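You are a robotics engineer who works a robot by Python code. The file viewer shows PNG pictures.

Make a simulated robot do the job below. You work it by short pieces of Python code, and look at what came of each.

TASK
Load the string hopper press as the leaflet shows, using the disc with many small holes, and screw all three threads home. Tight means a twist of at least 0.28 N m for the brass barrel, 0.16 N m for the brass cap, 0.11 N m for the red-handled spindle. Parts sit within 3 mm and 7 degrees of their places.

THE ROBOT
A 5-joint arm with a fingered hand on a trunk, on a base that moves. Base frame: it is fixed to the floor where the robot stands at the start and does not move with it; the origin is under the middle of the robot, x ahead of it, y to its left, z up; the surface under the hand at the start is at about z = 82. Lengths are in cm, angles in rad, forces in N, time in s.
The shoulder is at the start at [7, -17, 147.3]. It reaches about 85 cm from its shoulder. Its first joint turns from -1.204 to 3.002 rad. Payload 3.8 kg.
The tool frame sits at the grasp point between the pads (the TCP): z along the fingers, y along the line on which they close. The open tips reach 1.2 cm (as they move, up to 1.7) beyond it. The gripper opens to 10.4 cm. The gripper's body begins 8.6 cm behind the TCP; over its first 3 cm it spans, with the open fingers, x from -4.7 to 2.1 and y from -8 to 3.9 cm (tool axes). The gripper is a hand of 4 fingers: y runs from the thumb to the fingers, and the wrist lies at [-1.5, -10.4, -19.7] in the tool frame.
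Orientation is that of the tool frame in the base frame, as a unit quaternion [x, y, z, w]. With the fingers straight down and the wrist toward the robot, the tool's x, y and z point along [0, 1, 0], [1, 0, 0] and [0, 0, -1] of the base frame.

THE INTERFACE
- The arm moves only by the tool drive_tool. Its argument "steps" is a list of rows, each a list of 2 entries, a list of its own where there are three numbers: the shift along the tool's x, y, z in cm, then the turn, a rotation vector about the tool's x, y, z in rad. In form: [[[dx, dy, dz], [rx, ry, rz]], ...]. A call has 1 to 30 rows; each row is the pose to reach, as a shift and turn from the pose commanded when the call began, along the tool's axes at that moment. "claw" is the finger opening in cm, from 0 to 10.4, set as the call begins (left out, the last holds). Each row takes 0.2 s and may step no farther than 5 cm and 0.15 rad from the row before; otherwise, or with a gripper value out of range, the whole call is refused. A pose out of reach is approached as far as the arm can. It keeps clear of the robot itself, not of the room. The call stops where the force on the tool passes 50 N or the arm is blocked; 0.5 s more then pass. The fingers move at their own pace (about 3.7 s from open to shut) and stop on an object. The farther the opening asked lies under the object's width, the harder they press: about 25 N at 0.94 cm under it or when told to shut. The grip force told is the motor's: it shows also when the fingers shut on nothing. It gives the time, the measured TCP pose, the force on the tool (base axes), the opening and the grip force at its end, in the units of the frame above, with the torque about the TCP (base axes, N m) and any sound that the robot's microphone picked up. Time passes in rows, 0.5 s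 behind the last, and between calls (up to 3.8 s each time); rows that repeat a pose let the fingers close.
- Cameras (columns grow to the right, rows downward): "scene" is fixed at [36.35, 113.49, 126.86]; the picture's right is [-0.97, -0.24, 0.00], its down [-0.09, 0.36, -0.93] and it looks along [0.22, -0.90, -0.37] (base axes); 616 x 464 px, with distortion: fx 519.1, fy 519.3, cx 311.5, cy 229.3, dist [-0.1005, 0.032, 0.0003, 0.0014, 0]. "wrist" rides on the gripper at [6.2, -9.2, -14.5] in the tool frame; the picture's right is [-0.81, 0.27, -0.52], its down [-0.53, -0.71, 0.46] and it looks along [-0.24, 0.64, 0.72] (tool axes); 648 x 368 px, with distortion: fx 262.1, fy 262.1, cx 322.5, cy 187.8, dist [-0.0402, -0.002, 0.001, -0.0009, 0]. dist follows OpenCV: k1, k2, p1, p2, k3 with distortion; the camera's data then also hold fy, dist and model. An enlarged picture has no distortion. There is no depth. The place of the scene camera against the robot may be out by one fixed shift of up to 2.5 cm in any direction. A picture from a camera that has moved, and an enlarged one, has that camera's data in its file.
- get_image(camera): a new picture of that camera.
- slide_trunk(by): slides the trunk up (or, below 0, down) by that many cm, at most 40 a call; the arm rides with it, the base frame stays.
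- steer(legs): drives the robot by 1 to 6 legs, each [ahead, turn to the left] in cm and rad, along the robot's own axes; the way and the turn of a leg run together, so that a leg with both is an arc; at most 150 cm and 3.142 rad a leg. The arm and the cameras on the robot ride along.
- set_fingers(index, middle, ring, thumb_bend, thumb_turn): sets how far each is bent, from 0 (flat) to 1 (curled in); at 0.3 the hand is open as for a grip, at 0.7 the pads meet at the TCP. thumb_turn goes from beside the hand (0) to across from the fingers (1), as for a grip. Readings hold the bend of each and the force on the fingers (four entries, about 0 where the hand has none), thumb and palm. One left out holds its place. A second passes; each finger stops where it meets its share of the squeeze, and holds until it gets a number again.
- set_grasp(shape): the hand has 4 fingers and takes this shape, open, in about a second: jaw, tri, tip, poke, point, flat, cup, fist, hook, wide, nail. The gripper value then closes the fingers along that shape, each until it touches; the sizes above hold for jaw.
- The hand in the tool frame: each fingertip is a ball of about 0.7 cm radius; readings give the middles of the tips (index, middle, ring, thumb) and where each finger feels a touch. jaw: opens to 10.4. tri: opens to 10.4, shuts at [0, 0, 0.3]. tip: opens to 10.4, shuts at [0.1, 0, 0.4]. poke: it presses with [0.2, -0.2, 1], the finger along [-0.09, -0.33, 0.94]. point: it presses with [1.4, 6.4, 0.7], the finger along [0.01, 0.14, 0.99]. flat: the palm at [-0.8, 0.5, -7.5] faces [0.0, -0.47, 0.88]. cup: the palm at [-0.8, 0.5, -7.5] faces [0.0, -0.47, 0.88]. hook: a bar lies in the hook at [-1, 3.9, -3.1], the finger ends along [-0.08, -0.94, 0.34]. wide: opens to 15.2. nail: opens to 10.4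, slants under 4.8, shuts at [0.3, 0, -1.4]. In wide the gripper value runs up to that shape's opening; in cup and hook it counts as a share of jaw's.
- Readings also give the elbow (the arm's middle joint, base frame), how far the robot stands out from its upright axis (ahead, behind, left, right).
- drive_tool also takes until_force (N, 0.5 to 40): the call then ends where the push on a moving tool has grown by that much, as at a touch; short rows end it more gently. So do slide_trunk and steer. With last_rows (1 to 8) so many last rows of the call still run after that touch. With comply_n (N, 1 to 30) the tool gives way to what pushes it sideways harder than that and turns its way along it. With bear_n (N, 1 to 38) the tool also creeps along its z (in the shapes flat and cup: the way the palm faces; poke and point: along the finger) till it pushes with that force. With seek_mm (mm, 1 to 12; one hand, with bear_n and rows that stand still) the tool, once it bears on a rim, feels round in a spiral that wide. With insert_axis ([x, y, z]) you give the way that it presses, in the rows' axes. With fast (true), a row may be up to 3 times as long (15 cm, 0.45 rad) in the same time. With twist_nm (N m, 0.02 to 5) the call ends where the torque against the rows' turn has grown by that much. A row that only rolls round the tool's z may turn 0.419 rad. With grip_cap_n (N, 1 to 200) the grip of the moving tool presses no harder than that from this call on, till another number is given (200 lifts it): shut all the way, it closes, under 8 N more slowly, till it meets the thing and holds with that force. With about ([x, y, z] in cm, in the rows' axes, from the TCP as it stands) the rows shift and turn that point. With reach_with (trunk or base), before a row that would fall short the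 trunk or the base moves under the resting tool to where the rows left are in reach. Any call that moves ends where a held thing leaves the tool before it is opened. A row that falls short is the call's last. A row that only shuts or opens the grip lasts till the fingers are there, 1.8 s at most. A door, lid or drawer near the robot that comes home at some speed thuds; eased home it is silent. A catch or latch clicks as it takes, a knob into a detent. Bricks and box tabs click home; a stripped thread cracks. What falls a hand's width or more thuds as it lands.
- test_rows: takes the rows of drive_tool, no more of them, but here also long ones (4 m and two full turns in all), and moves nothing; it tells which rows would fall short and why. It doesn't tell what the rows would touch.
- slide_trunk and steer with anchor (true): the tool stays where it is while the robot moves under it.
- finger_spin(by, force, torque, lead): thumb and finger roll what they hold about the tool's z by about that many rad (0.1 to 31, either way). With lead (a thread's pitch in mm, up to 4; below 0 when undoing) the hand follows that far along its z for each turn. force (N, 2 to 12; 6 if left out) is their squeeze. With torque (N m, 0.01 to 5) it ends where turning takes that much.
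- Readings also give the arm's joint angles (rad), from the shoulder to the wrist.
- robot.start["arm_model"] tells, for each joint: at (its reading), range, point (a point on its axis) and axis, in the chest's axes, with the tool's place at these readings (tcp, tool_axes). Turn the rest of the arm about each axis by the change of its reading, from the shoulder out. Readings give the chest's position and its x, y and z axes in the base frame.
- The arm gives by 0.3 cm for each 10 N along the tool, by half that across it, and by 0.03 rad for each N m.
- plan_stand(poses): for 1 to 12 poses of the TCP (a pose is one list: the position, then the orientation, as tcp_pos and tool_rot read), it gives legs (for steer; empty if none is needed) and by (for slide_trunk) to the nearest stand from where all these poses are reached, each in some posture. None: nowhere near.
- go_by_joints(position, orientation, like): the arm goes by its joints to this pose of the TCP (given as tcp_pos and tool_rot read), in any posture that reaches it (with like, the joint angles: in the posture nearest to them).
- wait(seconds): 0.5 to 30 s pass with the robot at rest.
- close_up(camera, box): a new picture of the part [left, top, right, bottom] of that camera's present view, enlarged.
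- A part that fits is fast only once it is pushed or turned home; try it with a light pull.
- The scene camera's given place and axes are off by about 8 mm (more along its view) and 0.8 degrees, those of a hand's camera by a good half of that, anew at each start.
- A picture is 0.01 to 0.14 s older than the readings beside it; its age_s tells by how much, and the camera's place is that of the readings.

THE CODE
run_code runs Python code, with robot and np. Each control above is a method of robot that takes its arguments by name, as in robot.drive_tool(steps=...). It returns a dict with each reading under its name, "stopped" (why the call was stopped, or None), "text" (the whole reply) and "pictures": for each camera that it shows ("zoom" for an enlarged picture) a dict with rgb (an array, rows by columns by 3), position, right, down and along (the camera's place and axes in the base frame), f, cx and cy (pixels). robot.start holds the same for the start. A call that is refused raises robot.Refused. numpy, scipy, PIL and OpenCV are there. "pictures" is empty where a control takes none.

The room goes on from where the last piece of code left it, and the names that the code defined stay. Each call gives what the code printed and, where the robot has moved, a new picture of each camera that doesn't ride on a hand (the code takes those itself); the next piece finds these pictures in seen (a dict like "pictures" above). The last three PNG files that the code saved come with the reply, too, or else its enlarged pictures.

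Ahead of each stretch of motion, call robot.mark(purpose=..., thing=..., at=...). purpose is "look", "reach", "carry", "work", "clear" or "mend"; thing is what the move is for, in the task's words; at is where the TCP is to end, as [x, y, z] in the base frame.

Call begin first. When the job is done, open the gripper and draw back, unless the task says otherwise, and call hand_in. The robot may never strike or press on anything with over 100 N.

Request:
begin()

```text
The code runs in /workdir/runs/start0.
clock: 0.0
tcp_pos: [32.98, -15.79, 107.33]
tool_rot: [0.708, 0.706, -0.001, 0.001]
contact_force: [0.7, 0.0, -0.1]
torque: [0.01, -0.02, 0.01]
grip_width: 10.37
grasp_force: 0.0
shape: jaw
bend: [0.3, 0.3, 0.3, 0.3, 0.97]
finger forces: [0.0, 0.0, 0.0, 0.0, 0.0, 0.0]
fingertips: [[0.7, 5.75, 0.31], [-1.13, 5.91, 0.43], [-2.8, 5.9, -0.05], [0.01, -5.92, 0.18]]
joint angles: [-0.387, 0.009, 0.0, 2.51, 0.0, -1.478, 0.007]
elbow: [-3.05, -17.32, 114.58]
trunk travel left (down, up): [-92.5, 1.5]
robot x, y, heading: [-0.17, -0.11, 0.003]
stands out: [40.7, 27.2, 30.9, 30.9]
chest position: [-0.06, -0.03, 147.25]
chest axes: [[1.0, 0.0, 0.0], [0.0, 1.0, 0.0001], [0.0, -0.0001, 1.0]]
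at 0 s; pictures: scene
```

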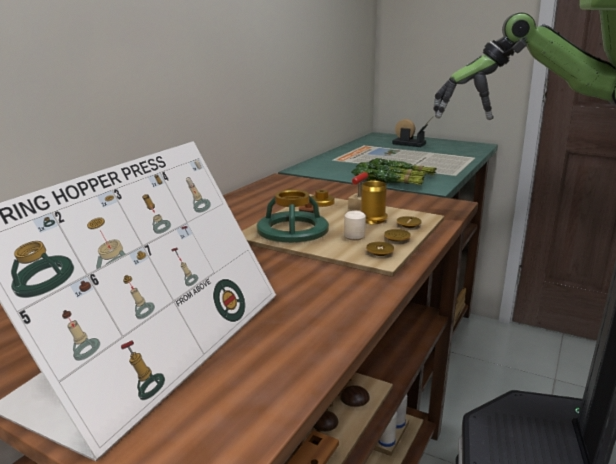

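```python
from PIL import Image
import json
def save(p,name,scale=1):
    im=Image.fromarray(p['rgb'] if isinstance(p,dict) else p)
    if scale!=1: im=im.resize((int(im.width*scale),int(im.height*scale)),Image.LANCZOS)
    im.save(name)
print({k:(v if k!='pictures' else list(v)) for k,v in robot.start.items() if k!='text'})
z=robot.close_up(camera='scene',box=[0,130,290,460]); print(z['text']); p=z['pictures']['zoom']; print(p['rgb'].shape,{k:v for k,v in p.items() if k!='rgb'}); save(p,'a.png')
z=robot.close_up(camera='scene',box=[240,150,450,290]); p=z['pictures']['zoom']; save(p,'b.png')
w=robot.get_image(camera='wrist'); p=w['pictures']['wrist']; save(p,'c.png',2); print({k:v for k,v in p.items() if k!='rgb'})
```

```text
{'stopped': None, 'clock': 0.0, 'tcp_pos': [32.98, -15.79, 107.33], 'tool_rot': [0.708, 0.706, -0.001, 0.001], 'contact_force': [0.7, 0.0, -0.1], 'torque': [0.01, -0.02, 0.01], 'grip_width': 10.37, 'grasp_force': 0.0, 'shape': 'jaw', 'bend': [0.3, 0.3, 0.3, 0.3, 0.97], 'finger forces': [0.0, 0.0, 0.0, 0.0, 0.0, 0.0], 'fingertips': [[0.7, 5.75, 0.31], [-1.13, 5.91, 0.43], [-2.8, 5.9, -0.05], [0.01, -5.92, 0.18]], 'joint angles': [-0.387, 0.009, 0.0, 2.51, 0.0, -1.478, 0.007], 'elbow': [-3.05, -17.32, 114.58], 'trunk travel left (down, up)': [-92.5, 1.5], 'robot x, y, heading': [-0.17, -0.11, 0.003], 'stands out': [40.7, 27.2, 30.9, 30.9], 'chest position': [-0.06, -0.03, 147.25], 'chest axes': [[1.0, 0.0, 0.0], [0.0, 1.0, 0.0001], [0.0, -0.0001, 1.0]], 'pictures': ['scene', 'wrist'], 'arm_model': {'at': [-0.38676, 0.00855, 0.0, 2.50996, 0.0, -1.47794, 0.00733], 'range': [[-1.15192, 2.96706], [-0.40143, 2.56563], [0.0, 0.0], [0.03491, 2.51327], [0.0, 0.0], [-2.00713, 2.00713], [-3.00197, 3.00197]], 'point': [[7.0, -10.02, 0.01], [7.0, -16.94, 0.01],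 [3.16, -17.03, -9.43], [-3.06, -17.24, -32.55], [6.22, -17.19, -30.32], [22.62, -17.05, -20.2], [25.93, -17.08, -24.6]], 'axis': [[0.0, -1.0, 0.0001], [-0.9261, 0.0, 0.3772], [0.0, 0.0, 0.0], [0.0033, -1.0, 0.0081], [0.0, 0.0, 0.0], [0.0033, -1.0, 0.0081], [0.6015, -0.0045, -0.7989]], 'slides': [False, False, False, False, False, False, False], 'tcp': [33.06, -15.65, -39.94], 'tool_axes': [[0.0025, 1.0, -0.0038], [1.0, -0.0025, -0.0004], [-0.0004, -0.0038, -1.0]]}}
1.33 times; it has an f, cx and cy of its own
(462, 616, 3) {'position': array([ 36.35, 113.49, 126.86]), 'right': array([-0.9717, -0.2362,  0.    ]), 'down': array([-0.0863,  0.3552, -0.9308]), 'along': array([ 0.2198, -0.9045, -0.3655]), 'f': 692.3, 'cx': 441.0, 'cy': 137.8, 'age_s': 0.098}
{'position': array([ 24.01,  -9.47, 121.71]), 'right': array([ 0.2733, -0.8092,  0.5201]), 'down': array([-0.7142, -0.533 , -0.4537]), 'along': array([ 0.6443, -0.2475, -0.7236]), 'f': 262.1, 'cx': 322.5, 'cy': 187.8, 'fy': 262.1, 'dist': array([-0.0402, -0.002 ,  0.001 , -0.0009,  0.    ]), 'model': 'radial', 'age_s': 0.033}
at 0 s; pictures: a.png, b.png, c.png
```

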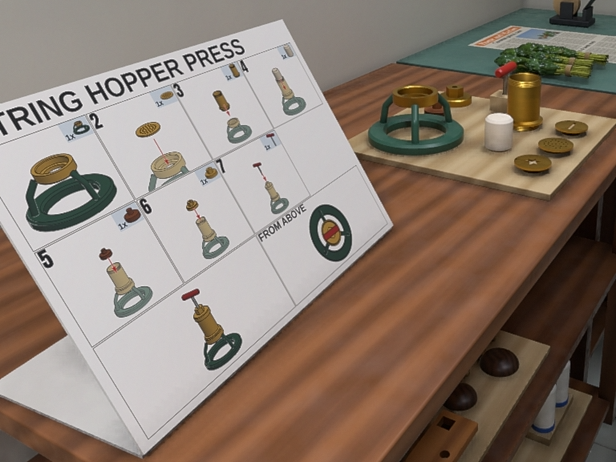

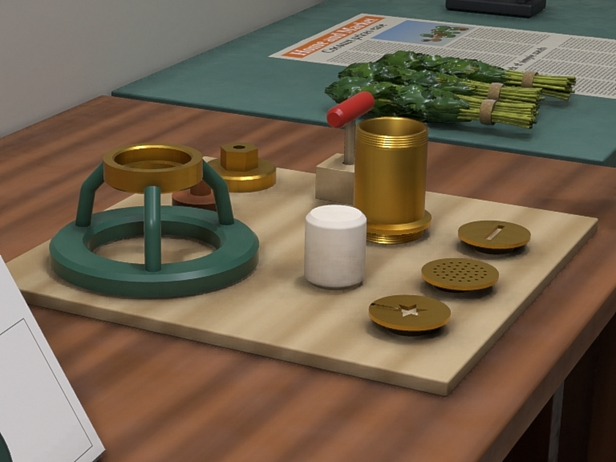

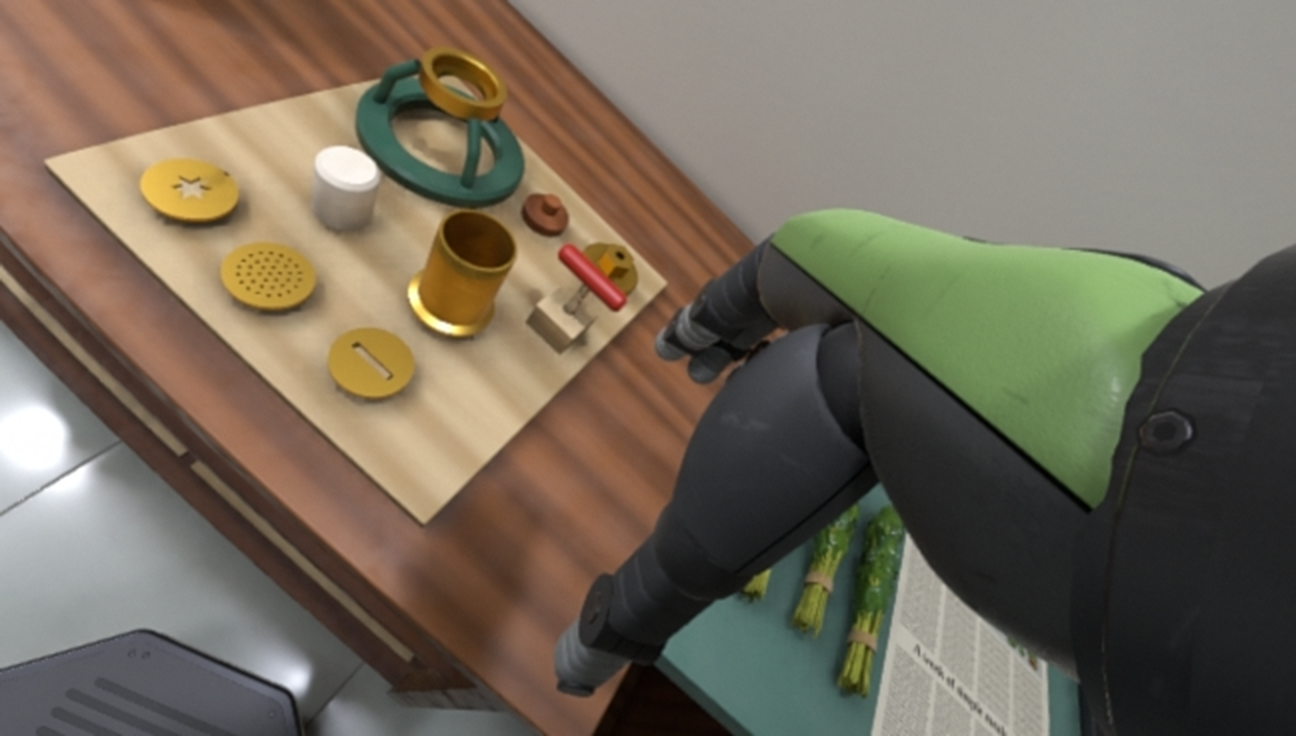

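```python
def zoom(cam,box,name=None,scale=1):
    z=robot.close_up(camera=cam,box=[int(round(b)) for b in box]); p=z['pictures']['zoom']
    if name: save(p,name,scale)
    return p
def tile(ps,name,cols=2):
    ims=[p['rgb'] if isinstance(p,dict) else p for p in ps]
    h=max(i.shape[0] for i in ims); w=max(i.shape[1] for i in ims)
    rows=(len(ims)+cols-1)//cols
    out=np.zeros((rows*h,cols*w,3),np.uint8)
    for k,i in enumerate(ims):
        out[(k//cols)*h:(k//cols)*h+i.shape[0],(k%cols)*w:(k%cols)*w+i.shape[1]]=i
    Image.fromarray(out).save(name)
tile([zoom('scene',b) for b in ([0,210,100,305],[55,190,155,280],[115,170,215,250],[155,155,245,230])],'a.png')
tile([zoom('scene',b) for b in ([35,275,145,375],[90,245,200,330],[140,220,240,300],[175,265,275,340])],'b.png')
tile([zoom('scene',b) for b in ([90,330,200,412],)],'c.png',1)
```

```text
at 0 s; pictures: a.png, b.png, c.png
```

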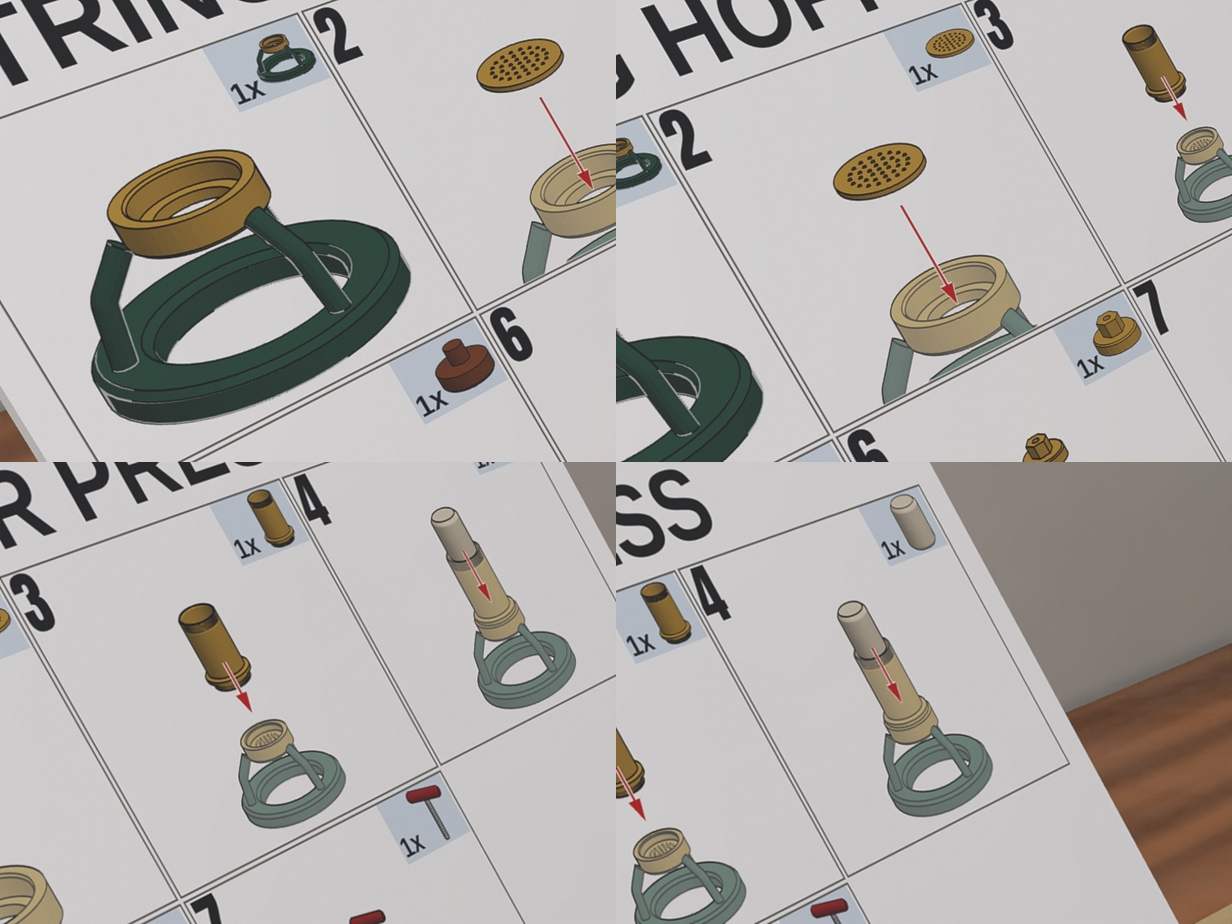

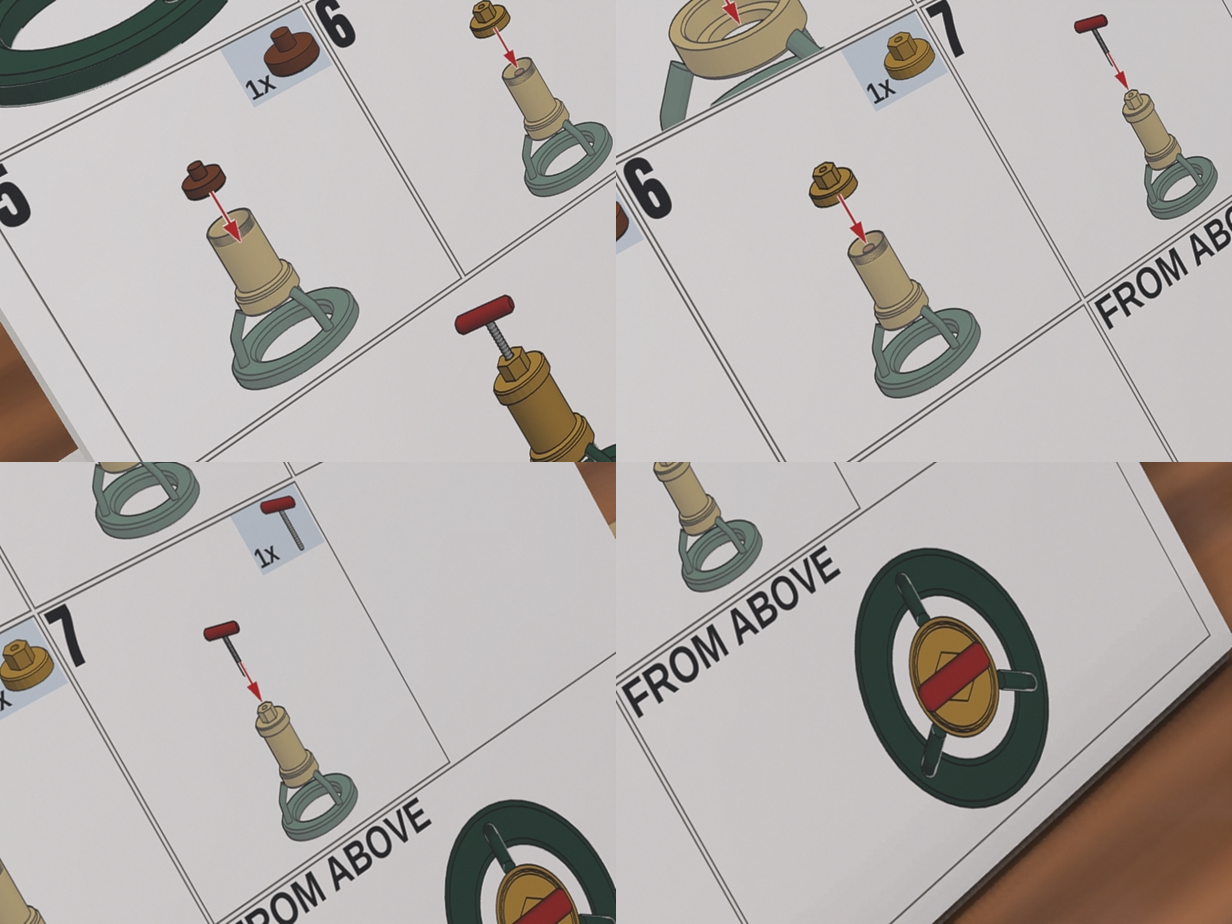

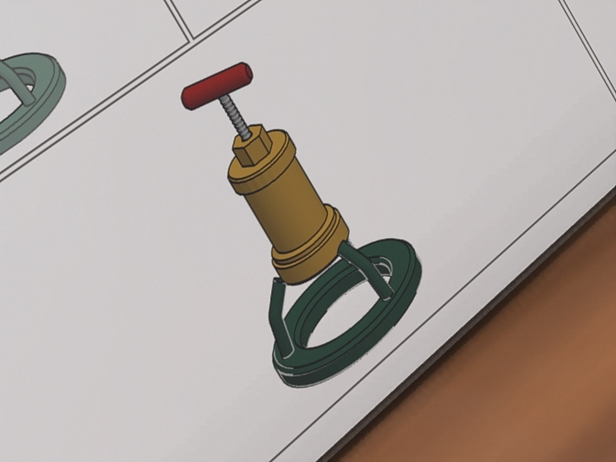

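```python
S={}
S['stand']=zoom('scene',[245,175,345,250])
S['mid']=zoom('scene',[320,165,420,240])
S['discs']=zoom('scene',[340,200,440,275])
S['cap']=zoom('scene',[290,165,390,240])
tile([S[k] for k in ('stand','mid','discs','cap')],'a.png')
W={}
W['stand']=zoom('wrist',[160,15,280,110])
W['discs']=zoom('wrist',[60,70,220,210])
W['barrel']=zoom('wrist',[145,65,275,175])
W['cap']=zoom('wrist',[240,85,348,185])
for k in W: print(k,W[k]['rgb'].shape,W[k]['f'],W[k]['cx'],W[k]['cy'])
tile([W[k] for k in ('stand','discs','barrel','cap')],'b.png')
```

```text
stand (372, 648, 3) 960.5 711.0 658.7
discs (372, 648, 3) 657.9 802.1 314.4
barrel (372, 648, 3) 856.7 700.3 414.0
cap (372, 648, 3) 964.0 429.8 382.3
at 0 s; pictures: a.png, b.png
```

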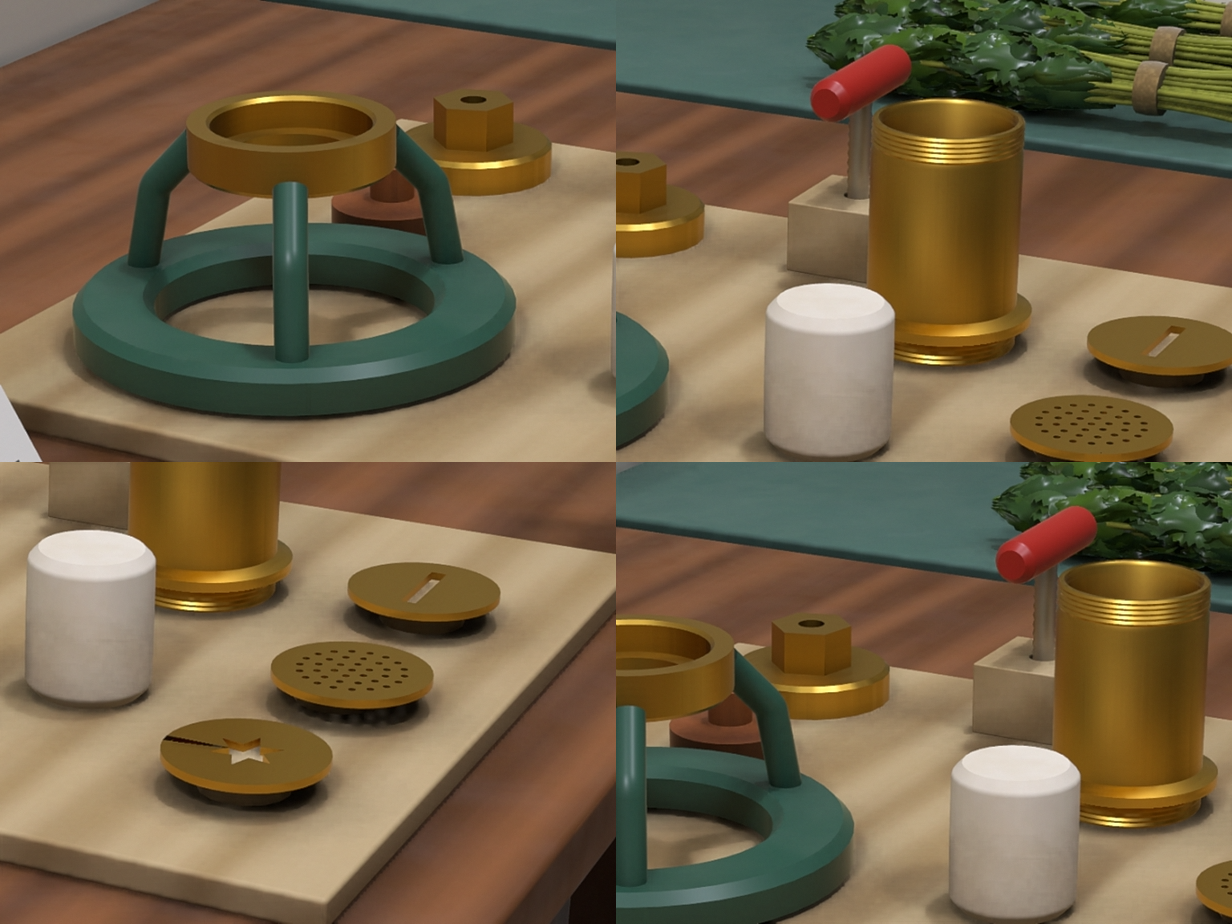

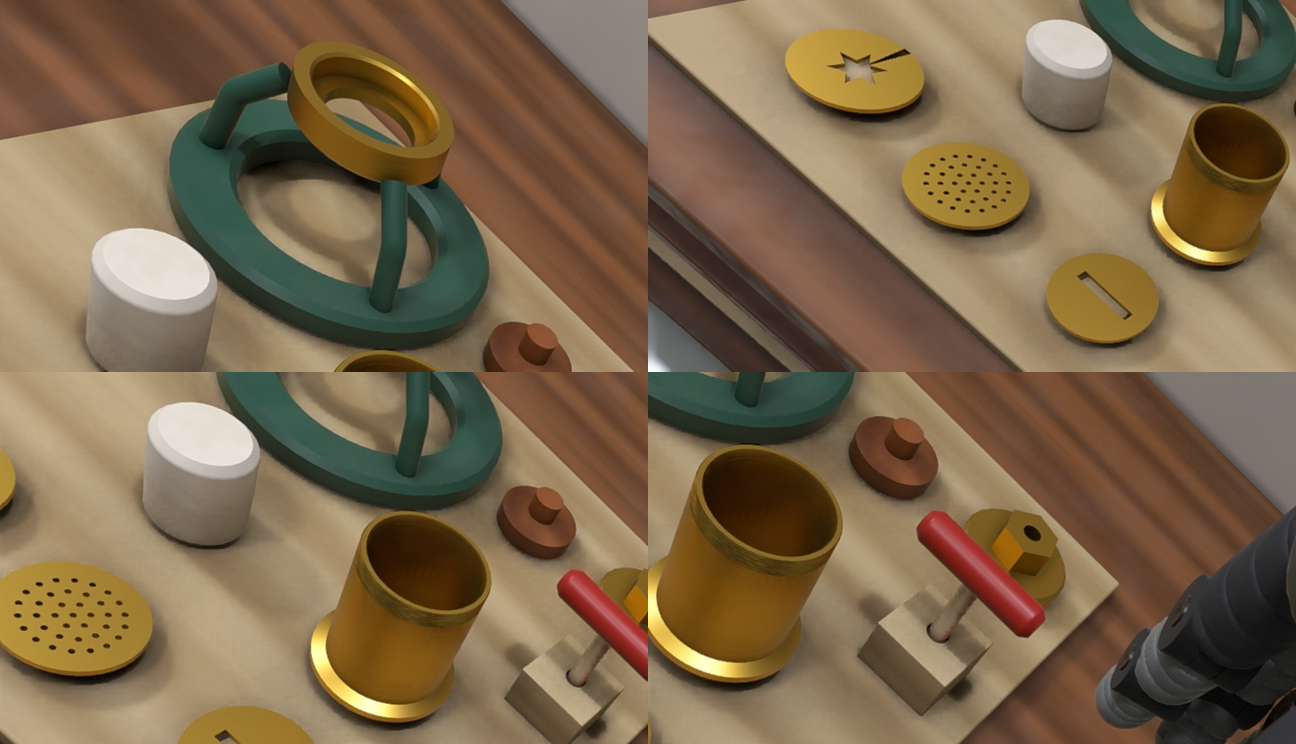

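```python
import cv2
from scipy.spatial.transform import Rotation as Rot
from scipy.optimize import least_squares
def camR(p): 
    M=np.array([p['right'],p['down'],p['along']],float).T
    u,s,vt=np.linalg.svd(M); return u@vt
def ray(p,uv):
    uv=np.array(uv,float)
    if 'dist' in p:
        K=np.array([[p['f'],0,p['cx']],[0,p.get('fy',p['f']),p['cy']],[0,0,1]])
        xy=cv2.undistortPoints(uv.reshape(1,1,2),K,np.array(p['dist'],float)).ravel()
    else: xy=np.array([(uv[0]-p['cx'])/p['f'],(uv[1]-p['cy'])/p['f']])
    d=camR(p)@np.array([xy[0],xy[1],1]); return np.array(p['position'],float),d/np.linalg.norm(d)
def proj(p,X):
    X=np.atleast_2d(np.array(X,float)); c=(X-np.array(p['position']))@camR(p)
    x=c[:,0]/c[:,2]; y=c[:,1]/c[:,2]
    if 'dist' in p:
        k1,k2,p1,p2,k3=p['dist']; r2=x*x+y*y; k=1+k1*r2+k2*r2*r2+k3*r2**3
        x,y=x*k+2*p1*x*y+p2*(r2+2*x*x), y*k+p1*(r2+2*y*y)+2*p2*x*y
    return np.c_[p['f']*x+p['cx'],p.get('fy',p['f'])*y+p['cy']]
def tri(obs):
    A=np.zeros((3,3));b=np.zeros(3);rs=[ray(p,uv) for p,uv in obs]
    for o,d in rs:
        M=np.eye(3)-np.outer(d,d);A+=M;b+=M@o
    X=np.linalg.solve(A,b)
    return X,[round(float(np.linalg.norm(np.cross(X-o,d))),2) for o,d in rs]
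def onz(p,uv,z):
    o,d=ray(p,uv); return o+d*(z-o[2])/d[2]
np.set_printoptions(precision=3,suppress=True,linewidth=160)
pts={'standtop':[(S['stand'],(291,120)),(W['stand'],(371,100))],
'disc':[(S['discs'],(352,208)),(W['discs'],(318,184))],
'slot':[(S['discs'],(426,126)),(W['discs'],(456,296))],
'star':[(S['discs'],(246,288)),(W['discs'],(208,68))],
'dough':[(S['mid'],(214,300)),(W['stand'],(154,264))],
'barrel':[(S['mid'],(333,119)),(W['barrel'],(426,190))],
'caphole':[(S['cap'],(196,161)),(W['cap'],(385,161))],
'spinhole':[(S['mid'],(243,194)),(W['cap'],(292,259))],
'corner':[(S['discs'],(329,440)),(robot.start['pictures']['wrist'],(22.5,81))],
}
for k,v in pts.items(): print(k,*tri(v))
```

```text
standtop [67.198  6.372 92.094] [0.62, 0.62]
disc [43.867  6.813 85.032] [1.09, 1.09]
slot [41.974 -2.243 85.115] [1.23, 1.23]
star [46.649 14.822 84.997] [1.03, 1.03]
dough [53.014  7.422 89.189] [0.89, 0.89]
barrel [50.394 -3.854 92.929] [0.98, 0.98]
caphole [ 65.1   -13.949  87.216] [0.98, 0.98]
spinhole [ 55.048 -12.245  87.085] [1.14, 1.14]
corner [43.2   22.71  83.438] [1.13, 1.13]
at 0 s; pictures: none, as the robot has not moved
```

```python
AM=robot.start['arm_model']
q0=np.array(AM['at']); JP=np.array(AM['point']); JA=np.array(AM['axis']); JR=np.array(AM['range'])
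T0=np.array(AM['tcp']); R0=np.array(AM['tool_axes']).T
idx=[0,1,3,5,6]
def fk(q,all=False):
    R=np.eye(3);t=np.zeros(3);P=[]
    for i in idx:
        a=JA[i]/np.linalg.norm(JA[i]); Ri=Rot.from_rotvec(a*(q[i]-q0[i])).as_matrix()
        P.append(R@JP[i]+t)
        t=t+R@(JP[i]-Ri@JP[i]); R=R@Ri
    if all: return R@T0+t,R@R0,P
    return R@T0+t,R@R0
Rdown=np.array([[0,1,0],[1,0,0],[0,0,-1.]]).T
def Ryaw(a): return Rot.from_rotvec([0,0,a]).as_matrix()@Rdown
def quat(R): return [float(x) for x in Rot.from_matrix(R).as_quat()]
# with tool z vertical at xy (chest frame): family over z / yaw
def ik_vert(xyz,qi=None):
    qi=q0.copy() if qi is None else np.array(qi)
    def f(x):
        q=np.zeros(7);q[idx]=x;p,R=fk(q)
        return np.r_[p-xyz,30*R[:2,2],30*(R[2,2]+1)]
    x0=np.clip(qi[idx],JR[idx,0]+1e-3,JR[idx,1]-1e-3)
    s=least_squares(f,x0,bounds=(JR[idx,0],JR[idx,1]))
    q=np.zeros(7);q[idx]=s.x;p,R=fk(q)
    return q,np.linalg.norm(s.fun),np.arctan2(R[1,1],R[0,1])
for xy in [(44,6.8),(50,-4),(53,7),(67,6),(65,-14),(55,-12),(55,-17),(55,-25),(55,-35)]:
    for z in (-62,-55,-50,-40,-30,-20):
        q,e,yaw=ik_vert(np.array([*xy,z]))
        print(xy,z,q[idx],round(e,2),round(yaw,2))
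for P in ([44,6.8,85],[67,6.4,92],[65,-14,87]):
    r=robot.plan_stand(poses=[P+quat(Rdown)]); print(r['text'] if r else r)
```

```text
(44, 6.8) -62 [-0.002 -0.381  1.258 -0.721 -0.666] 0.0 0.56
(44, 6.8) -55 [-0.014 -0.401  1.512 -1.    -0.704] 2.07 0.6
(44, 6.8) -50 [ 0.017 -0.401  1.656 -1.201 -0.706] 3.88 0.62
(44, 6.8) -40 [ 0.135 -0.401  1.898 -1.595 -0.691] 6.46 0.67
(44, 6.8) -30 [ 0.324 -0.401  2.076 -1.952 -0.624] 7.88 0.68
(44, 6.8) -20 [ 0.468 -0.401  2.134 -2.007 -0.468] 10.01 0.56
(50, -4) -62 [ 0.109 -0.188  1.22  -0.709 -0.313] 0.0 0.27
(50, -4) -55 [ 0.066 -0.218  1.521 -0.976 -0.367] 0.0 0.31
(50, -4) -50 [ 0.071 -0.24   1.689 -1.156 -0.405] 0.0 0.35
(50, -4) -40 [ 0.16  -0.278  1.941 -1.514 -0.466] 0.0 0.43
(50, -4) -30 [ 0.346 -0.3    2.093 -1.865 -0.48 ] 0.0 0.5
(50, -4) -20 [ 0.526 -0.305  2.139 -2.007 -0.397] 3.49 0.46
(53, 7) -62 [ 0.327 -0.321  0.845 -0.609 -0.519] 0.0 0.53
(53, 7) -55 [ 0.248 -0.367  1.211 -0.924 -0.615] 0.0 0.61
(53, 7) -50 [ 0.244 -0.398  1.388 -1.12  -0.675] 0.0 0.67
(53, 7) -40 [ 0.343 -0.401  1.603 -1.46  -0.65 ] 2.55 0.7
(53, 7) -30 [ 0.505 -0.401  1.746 -1.764 -0.581] 4.21 0.7
(53, 7) -20 [ 0.717 -0.401  1.807 -2.007 -0.469] 4.99 0.67
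(67, 6) -62 [ 0.774 -0.252  0.188 -0.301 -0.278] 5.7 0.39
(67, 6) -55 [ 0.874 -0.269  0.184 -0.428 -0.277] 1.79 0.43
(67, 6) -50 [ 0.815 -0.283  0.471 -0.686 -0.323] 0.0 0.47
(67, 6) -40 [ 0.739 -0.316  0.968 -1.124 -0.392] 0.0 0.54
(67, 6) -30 [ 0.824 -0.341  1.163 -1.407 -0.387] 0.0 0.57
(67, 6) -20 [ 0.981 -0.355  1.229 -1.62  -0.327] 0.0 0.56
(65, -14) -62 [ 0.755 -0.018  0.191 -0.291 -0.019] 1.07 0.03
(65, -14) -55 [ 0.548 -0.02   0.847 -0.75  -0.028] 0.0 0.03
(65, -14) -50 [ 0.512 -0.022  1.088 -0.955 -0.031] 0.0 0.04
(65, -14) -40 [ 0.543 -0.024  1.39  -1.287 -0.034] 0.0 0.04
(65, -14) -30 [ 0.662 -0.026  1.554 -1.57  -0.034] 0.0 0.04
(65, -14) -20 [ 0.845 -0.027  1.609 -1.809 -0.03 ] 0.0 0.04
(55, -12) -62 [ 0.244 -0.052  1.068 -0.668 -0.084] 0.0 0.08
(55, -12) -55 [ 0.191 -0.06   1.393 -0.941 -0.098] 0.0 0.09
(55, -12) -50 [ 0.192 -0.066  1.568 -1.117 -0.107] 0.0 0.1
(55, -12) -40 [ 0.266 -0.076  1.828 -1.453 -0.121] 0.0 0.12
(55, -12) -30 [ 0.431 -0.082  1.986 -1.776 -0.123] 0.0 0.13
(55, -12) -20 [ 0.642 -0.085  2.033 -2.007 -0.108] 1.34 0.14
(55, -17) -62 [ 0.236  0.024  1.081 -0.672  0.039] 0.0 -0.04
(55, -17) -55 [ 0.184  0.027  1.405 -0.943  0.045] 0.0 -0.04
(55, -17) -50 [ 0.184  0.03   1.58  -1.119  0.049] 0.0 -0.04
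(55, -17) -40 [ 0.258  0.034  1.842 -1.456  0.056] 0.0 -0.05
(55, -17) -30 [ 0.423  0.037  2.002 -1.781  0.057] 0.0 -0.06
(55, -17) -20 [ 0.633  0.037  2.049 -2.007  0.047] 1.51 -0.06
(55, -25) -62 [ 0.246  0.143  1.049 -0.664  0.232] 0.0 -0.22
(55, -25) -55 [ 0.189  0.165  1.379 -0.942  0.271] 0.0 -0.25
(55, -25) -50 [ 0.187  0.18   1.556 -1.122  0.297] 0.0 -0.27
(55, -25) -40 [ 0.259  0.207  1.818 -1.465  0.337] 0.0 -0.33
(55, -25) -30 [ 0.423  0.224  1.976 -1.792  0.344] 0.0 -0.37
(55, -25) -20 [ 0.631  0.227  2.021 -2.007  0.291] 1.61 -0.36
(55, -35) -62 [ 0.309  0.278  0.9   -0.624  0.451] 0.0 -0.46
(55, -35) -55 [ 0.231  0.319  1.262 -0.93   0.532] 0.0 -0.51
(55, -35) -50 [ 0.223  0.347  1.445 -1.121  0.583] 0.0 -0.56
(55, -35) -40 [ 0.291  0.394  1.704 -1.48   0.659] 0.0 -0.67
(55, -35) -30 [ 0.449  0.427  1.852 -1.804  0.669] 0.0 -0.76
(55, -35) -20 [ 0.655  0.439  1.892 -2.007  0.567] 1.29 -0.74
legs: [[0.0, -1.571], [-22.5, 0.0], [0.0, 1.571]]
by: 0.0
legs: [[0.0, 1.25], [23.72, 0.0], [0.0, -1.25]]
by: -10.0
legs: [[0.0, -1.571], [7.5, 0.0], [0.0, 1.833]]
by: -30.0
at 0 s; pictures: scene
```

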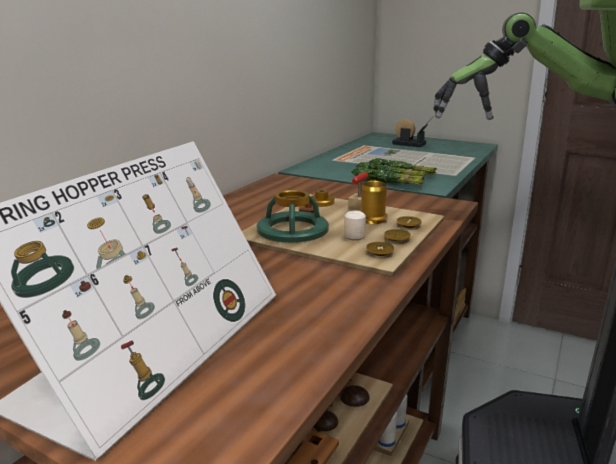

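```python
for a in (0.02,0.05,0.1,0.2,0.4,-0.05,-0.2):
    r=robot.test_rows(steps=[[[0,10,0],[0,0,0]],[[0,10,0],[0,0,a]]]); print(a,r['text'])
print({k:v for k,v in r.items()})
W0=robot.start['pictures']['wrist']; S0=robot.start['pictures']['scene']
print('board',[onz(W0,uv,83) for uv in [(22.5,81),(211.5,260.5),(333,142)]])
print('table edge',[onz(W0,uv,82) for uv in [(0,113),(130,230),(275,362),(300,360)]])
for z in (15,20,25,30): print('base',z,[onz(W0,uv,z) for uv in [(72,315),(147,347),(0,335)]],[onz(S0,uv,z) for uv in [(463,412),(515,390),(580,398)]])
zoom('scene',[300,250,616,464],'a.png',2)
zoom('scene',[420,0,580,130],'b.png',2)
zoom('wrist',[0,170,350,368],'c.png',2)
```

```text
0.02 every row is in reach
fingertips at the last pose, as now bent (base frame): [[48.9, -15.2, 107.0], [48.9, -16.9, 106.9], [48.9, -18.6, 107.3], [37.2, -15.6, 107.1]]
0.05 every row is in reach
fingertips at the last pose, as now bent (base frame): [[48.9, -15.4, 107.0], [48.9, -17.1, 106.9], [48.8, -18.8, 107.3], [37.2, -15.4, 107.1]]
0.1 would fall short: row 2 (row 2: the arm can't take that pose from this posture; short by 0.1 cm and 0.087 rad; no clear posture reaches the last pose from here; with reach_with the robot looks for a place from which the rows are in reach)
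fingertips at the last pose, as now bent (base frame): [[48.9, -15.7, 107.0], [48.8, -17.4, 106.9], [48.6, -19.1, 107.3], [37.2, -15.1, 107.1]]
0.2 would fall short: row 2 (row 2: the arm can't take that pose from this posture; short by 0.1 cm and 0.192 rad; no clear posture reaches the last pose from here; it does with the tool turned by [0.14, -0.227, 0.0] rad about the base axes; with reach_with the robot looks for a place from which the rows are in reach)
fingertips at the last pose, as now bent (base frame): [[48.9, -16.3, 107.0], [48.6, -18.0, 106.9], [48.3, -19.6, 107.3], [37.3, -14.5, 107.1]]
0.4 would fall short: row 2 (row 2: the arm can't take that pose from this posture; short by 0.1 cm and 0.384 rad; no clear posture reaches the last pose from here; it does with the tool turned by [0.244, 0.105, 0.0] rad about the base axes; with reach_with the robot looks for a place from which the rows are in reach)
fingertips at the last pose, as now bent (base frame): [[48.6, -17.4, 107.0], [48.1, -19.0, 106.9], [47.4, -20.6, 107.3], [37.6, -13.4, 107.1]]
-0.05 every row is in reach
fingertips at the last pose, as now bent (base frame): [[48.8, -14.8, 107.0], [49.0, -16.5, 106.9], [49.1, -18.2, 107.3], [37.2, -16.0, 107.1]]
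-0.2 would fall short: row 2 (row 2: the arm can't take that pose from this posture; short by 0.1 cm and 0.192 rad; no clear posture reaches the last pose from here; it does with the tool turned by [-0.14, -0.209, 0.0] rad about the base axes; with reach_with the robot looks for a place from which the rows are in reach)
fingertips at the last pose, as now bent (base frame): [[48.6, -14.0, 107.0], [49.1, -15.6, 106.9], [49.4, -17.3, 107.3], [37.3, -16.9, 107.1]]
{'stopped': None, 'text': "would fall short: row 2 (row 2: the arm can't take that pose from this posture; short by 0.1 cm and 0.192 rad; no clear posture reaches the last pose from here; it does with the tool turned by [-0.14, -0.209, 0.0] rad about the base axes; with reach_with the robot looks for a place from which the rows are in reach)\nfingertips at the last pose, as now bent (base frame): [[48.6, -14.0, 107.0], [49.1, -15.6, 106.9], [49.4, -17.3, 107.3], [37.3, -16.9, 107.1]]", 'would fall short': "row 2 (row 2: the arm can't take that pose from this posture; short by 0.1 cm and 0.192 rad; no clear posture reaches the last pose from here; it does with the tool turned by [-0.14, -0.209, 0.0] rad about the base axes; with reach_with the robot looks for a place from which the rows are in reach)", 'fingertips at the last pose, as now bent (base frame)': [[48.6, -14.0, 107.0], [49.1, -15.6, 106.9], [49.4, -17.3, 107.3], [37.3, -16.9, 107.1]], 'pictures': {}}
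board [array([44.696, 23.303, 83.   ]), array([ 35.837, -11.305,  83.   ]), array([ 72.475, -21.064,  83.   ])]
table edge [array([39.619, 21.655, 82.   ]), array([34.76 , -0.359, 82.   ]), array([ 27.911, -25.653,  82.   ]), array([ 29.324, -29.221,  82.   ])]
base 15 [array([24.347, 11.817, 15.   ]), array([ 24.519, -11.173,  15.   ]), array([13.476, 23.095, 15.   ])] [array([ 20.356, -22.031,  15.   ]), array([  2.983, -36.748,  15.   ]), array([-17.835, -36.833,  15.   ])]
base 20 [array([24.331, 10.819, 20.   ]), array([ 24.495, -11.093,  20.   ]), array([13.969, 21.569, 20.   ])] [array([ 21.071, -15.974,  20.   ]), array([  4.474, -30.032,  20.   ]), array([-15.413, -30.114,  20.   ])]
base 25 [array([24.315,  9.822, 25.   ]), array([ 24.471, -11.013,  25.   ]), array([14.463, 20.043, 25.   ])] [array([21.786, -9.916, 25.   ]), array([  5.966, -23.317,  25.   ]), array([-12.991, -23.395,  25.   ])]
base 30 [array([24.299,  8.825, 30.   ]), array([ 24.447, -10.934,  30.   ]), array([14.957, 18.517, 30.   ])] [array([22.501, -3.858, 30.   ]), array([  7.457, -16.601,  30.   ]), array([-10.569, -16.675,  30.   ])]
at 0 s; pictures: scene, a.png, b.png, c.png
```

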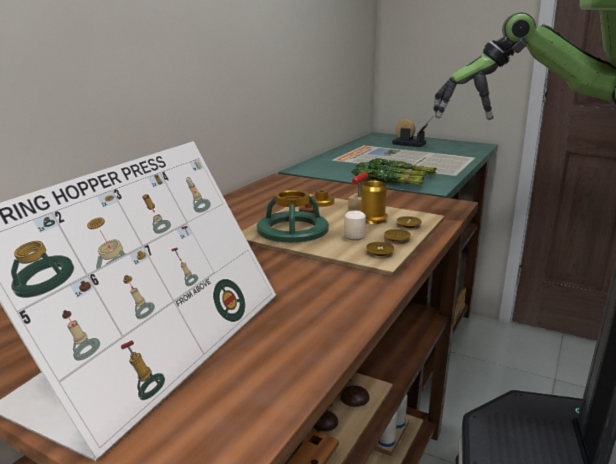

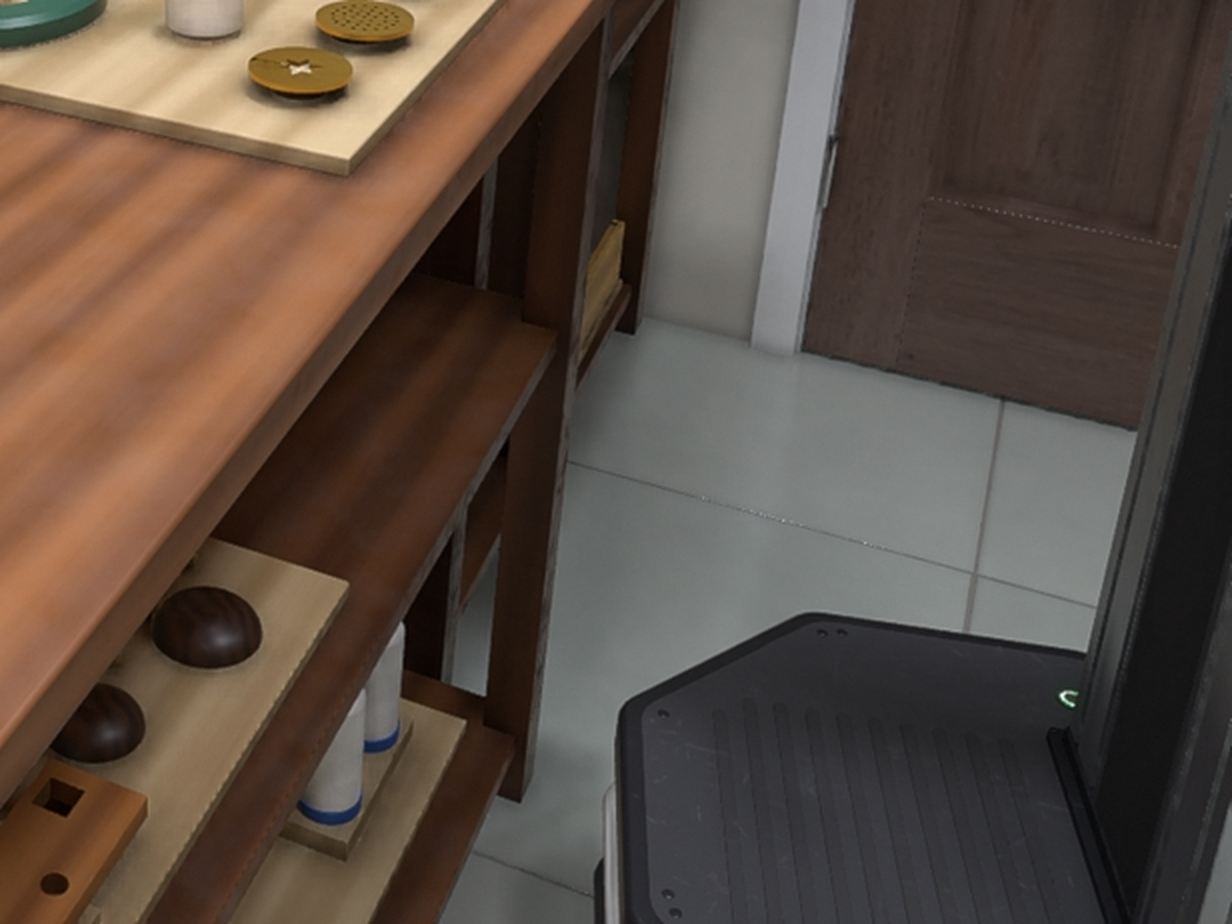

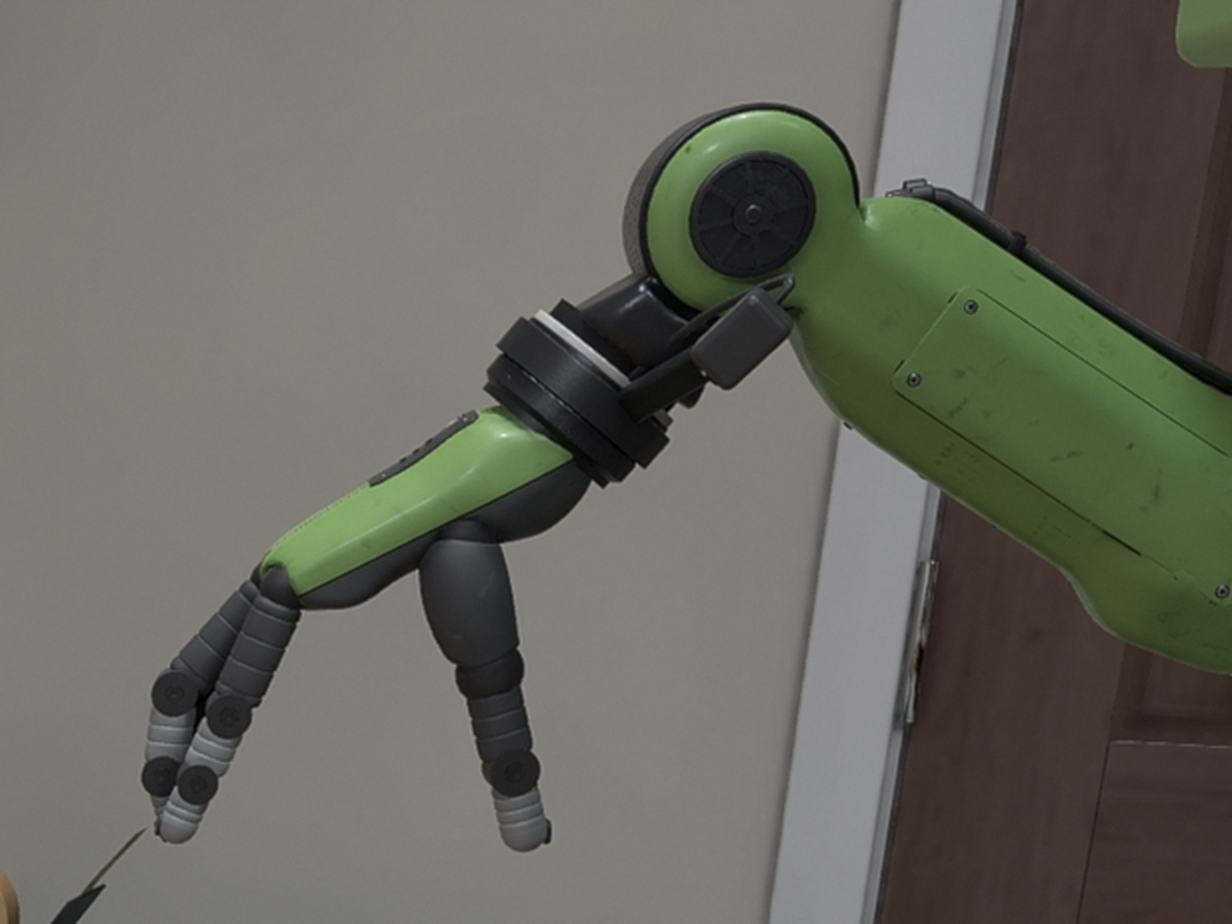

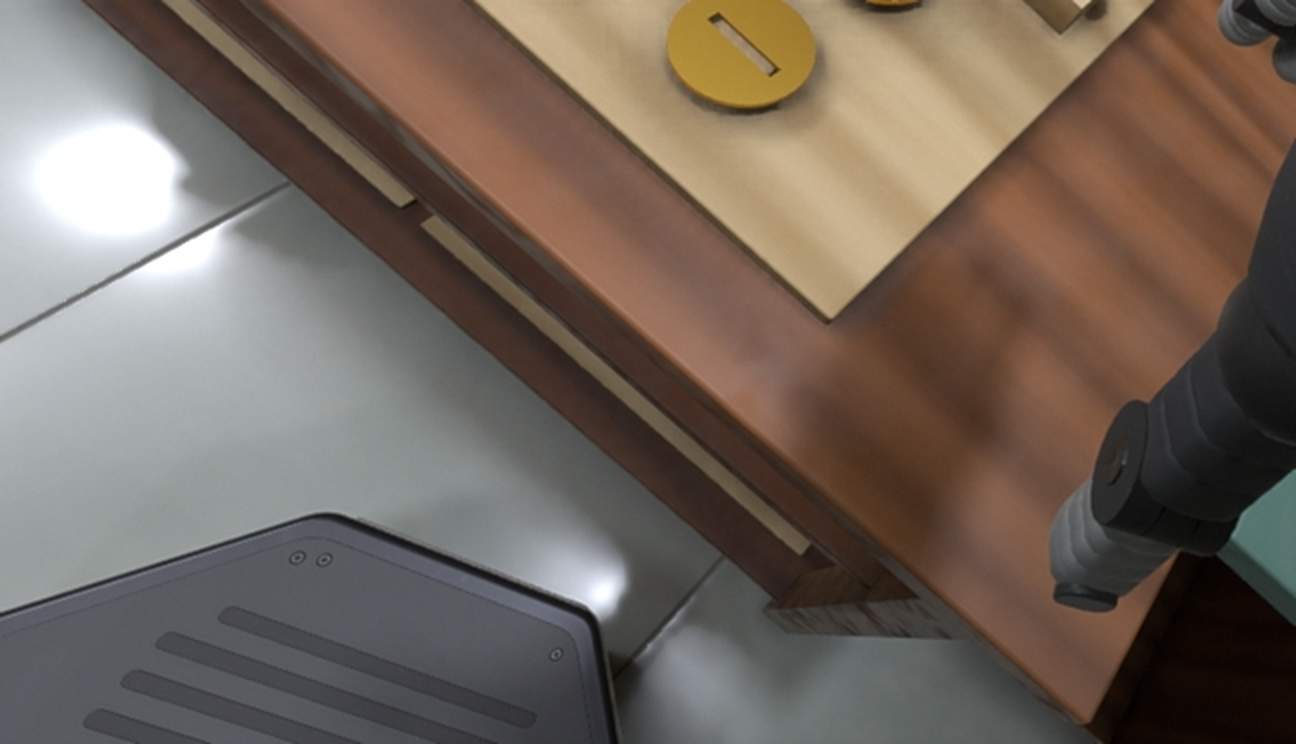

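```python
def zbox(cam,c,mag=6):
    w,h=((616,464) if cam=='scene' else (648,368))
    bw,bh=w/mag,h/mag
    l=min(max(c[0]-bw/2,0),w-bw); t=min(max(c[1]-bh/2,0),h-bh)
    return [l,t,l+bw,t+bh]
for k,c in dict(disc=(134,138),slot=(186,181),star=(95,95),dough=(173,92),standtop=(230,45),barreltop=(238,122),piston=(273,107),cap2=(300,140),tipi=(340,175),tipt=(292,335)).items():
    W[k]=zoom('wrist',zbox('wrist',c))
S['hand']=zoom('scene',zbox('scene',(468,95)))
tile([W[k] for k in ('disc','slot','star','dough','standtop','barreltop')],'a.png')
tile([W[k] for k in ('piston','cap2','tipi','tipt')],'b.png')
save(S['hand'],'c.png',2)
```

```text
at 0 s; pictures: a.png, b.png, c.png
```

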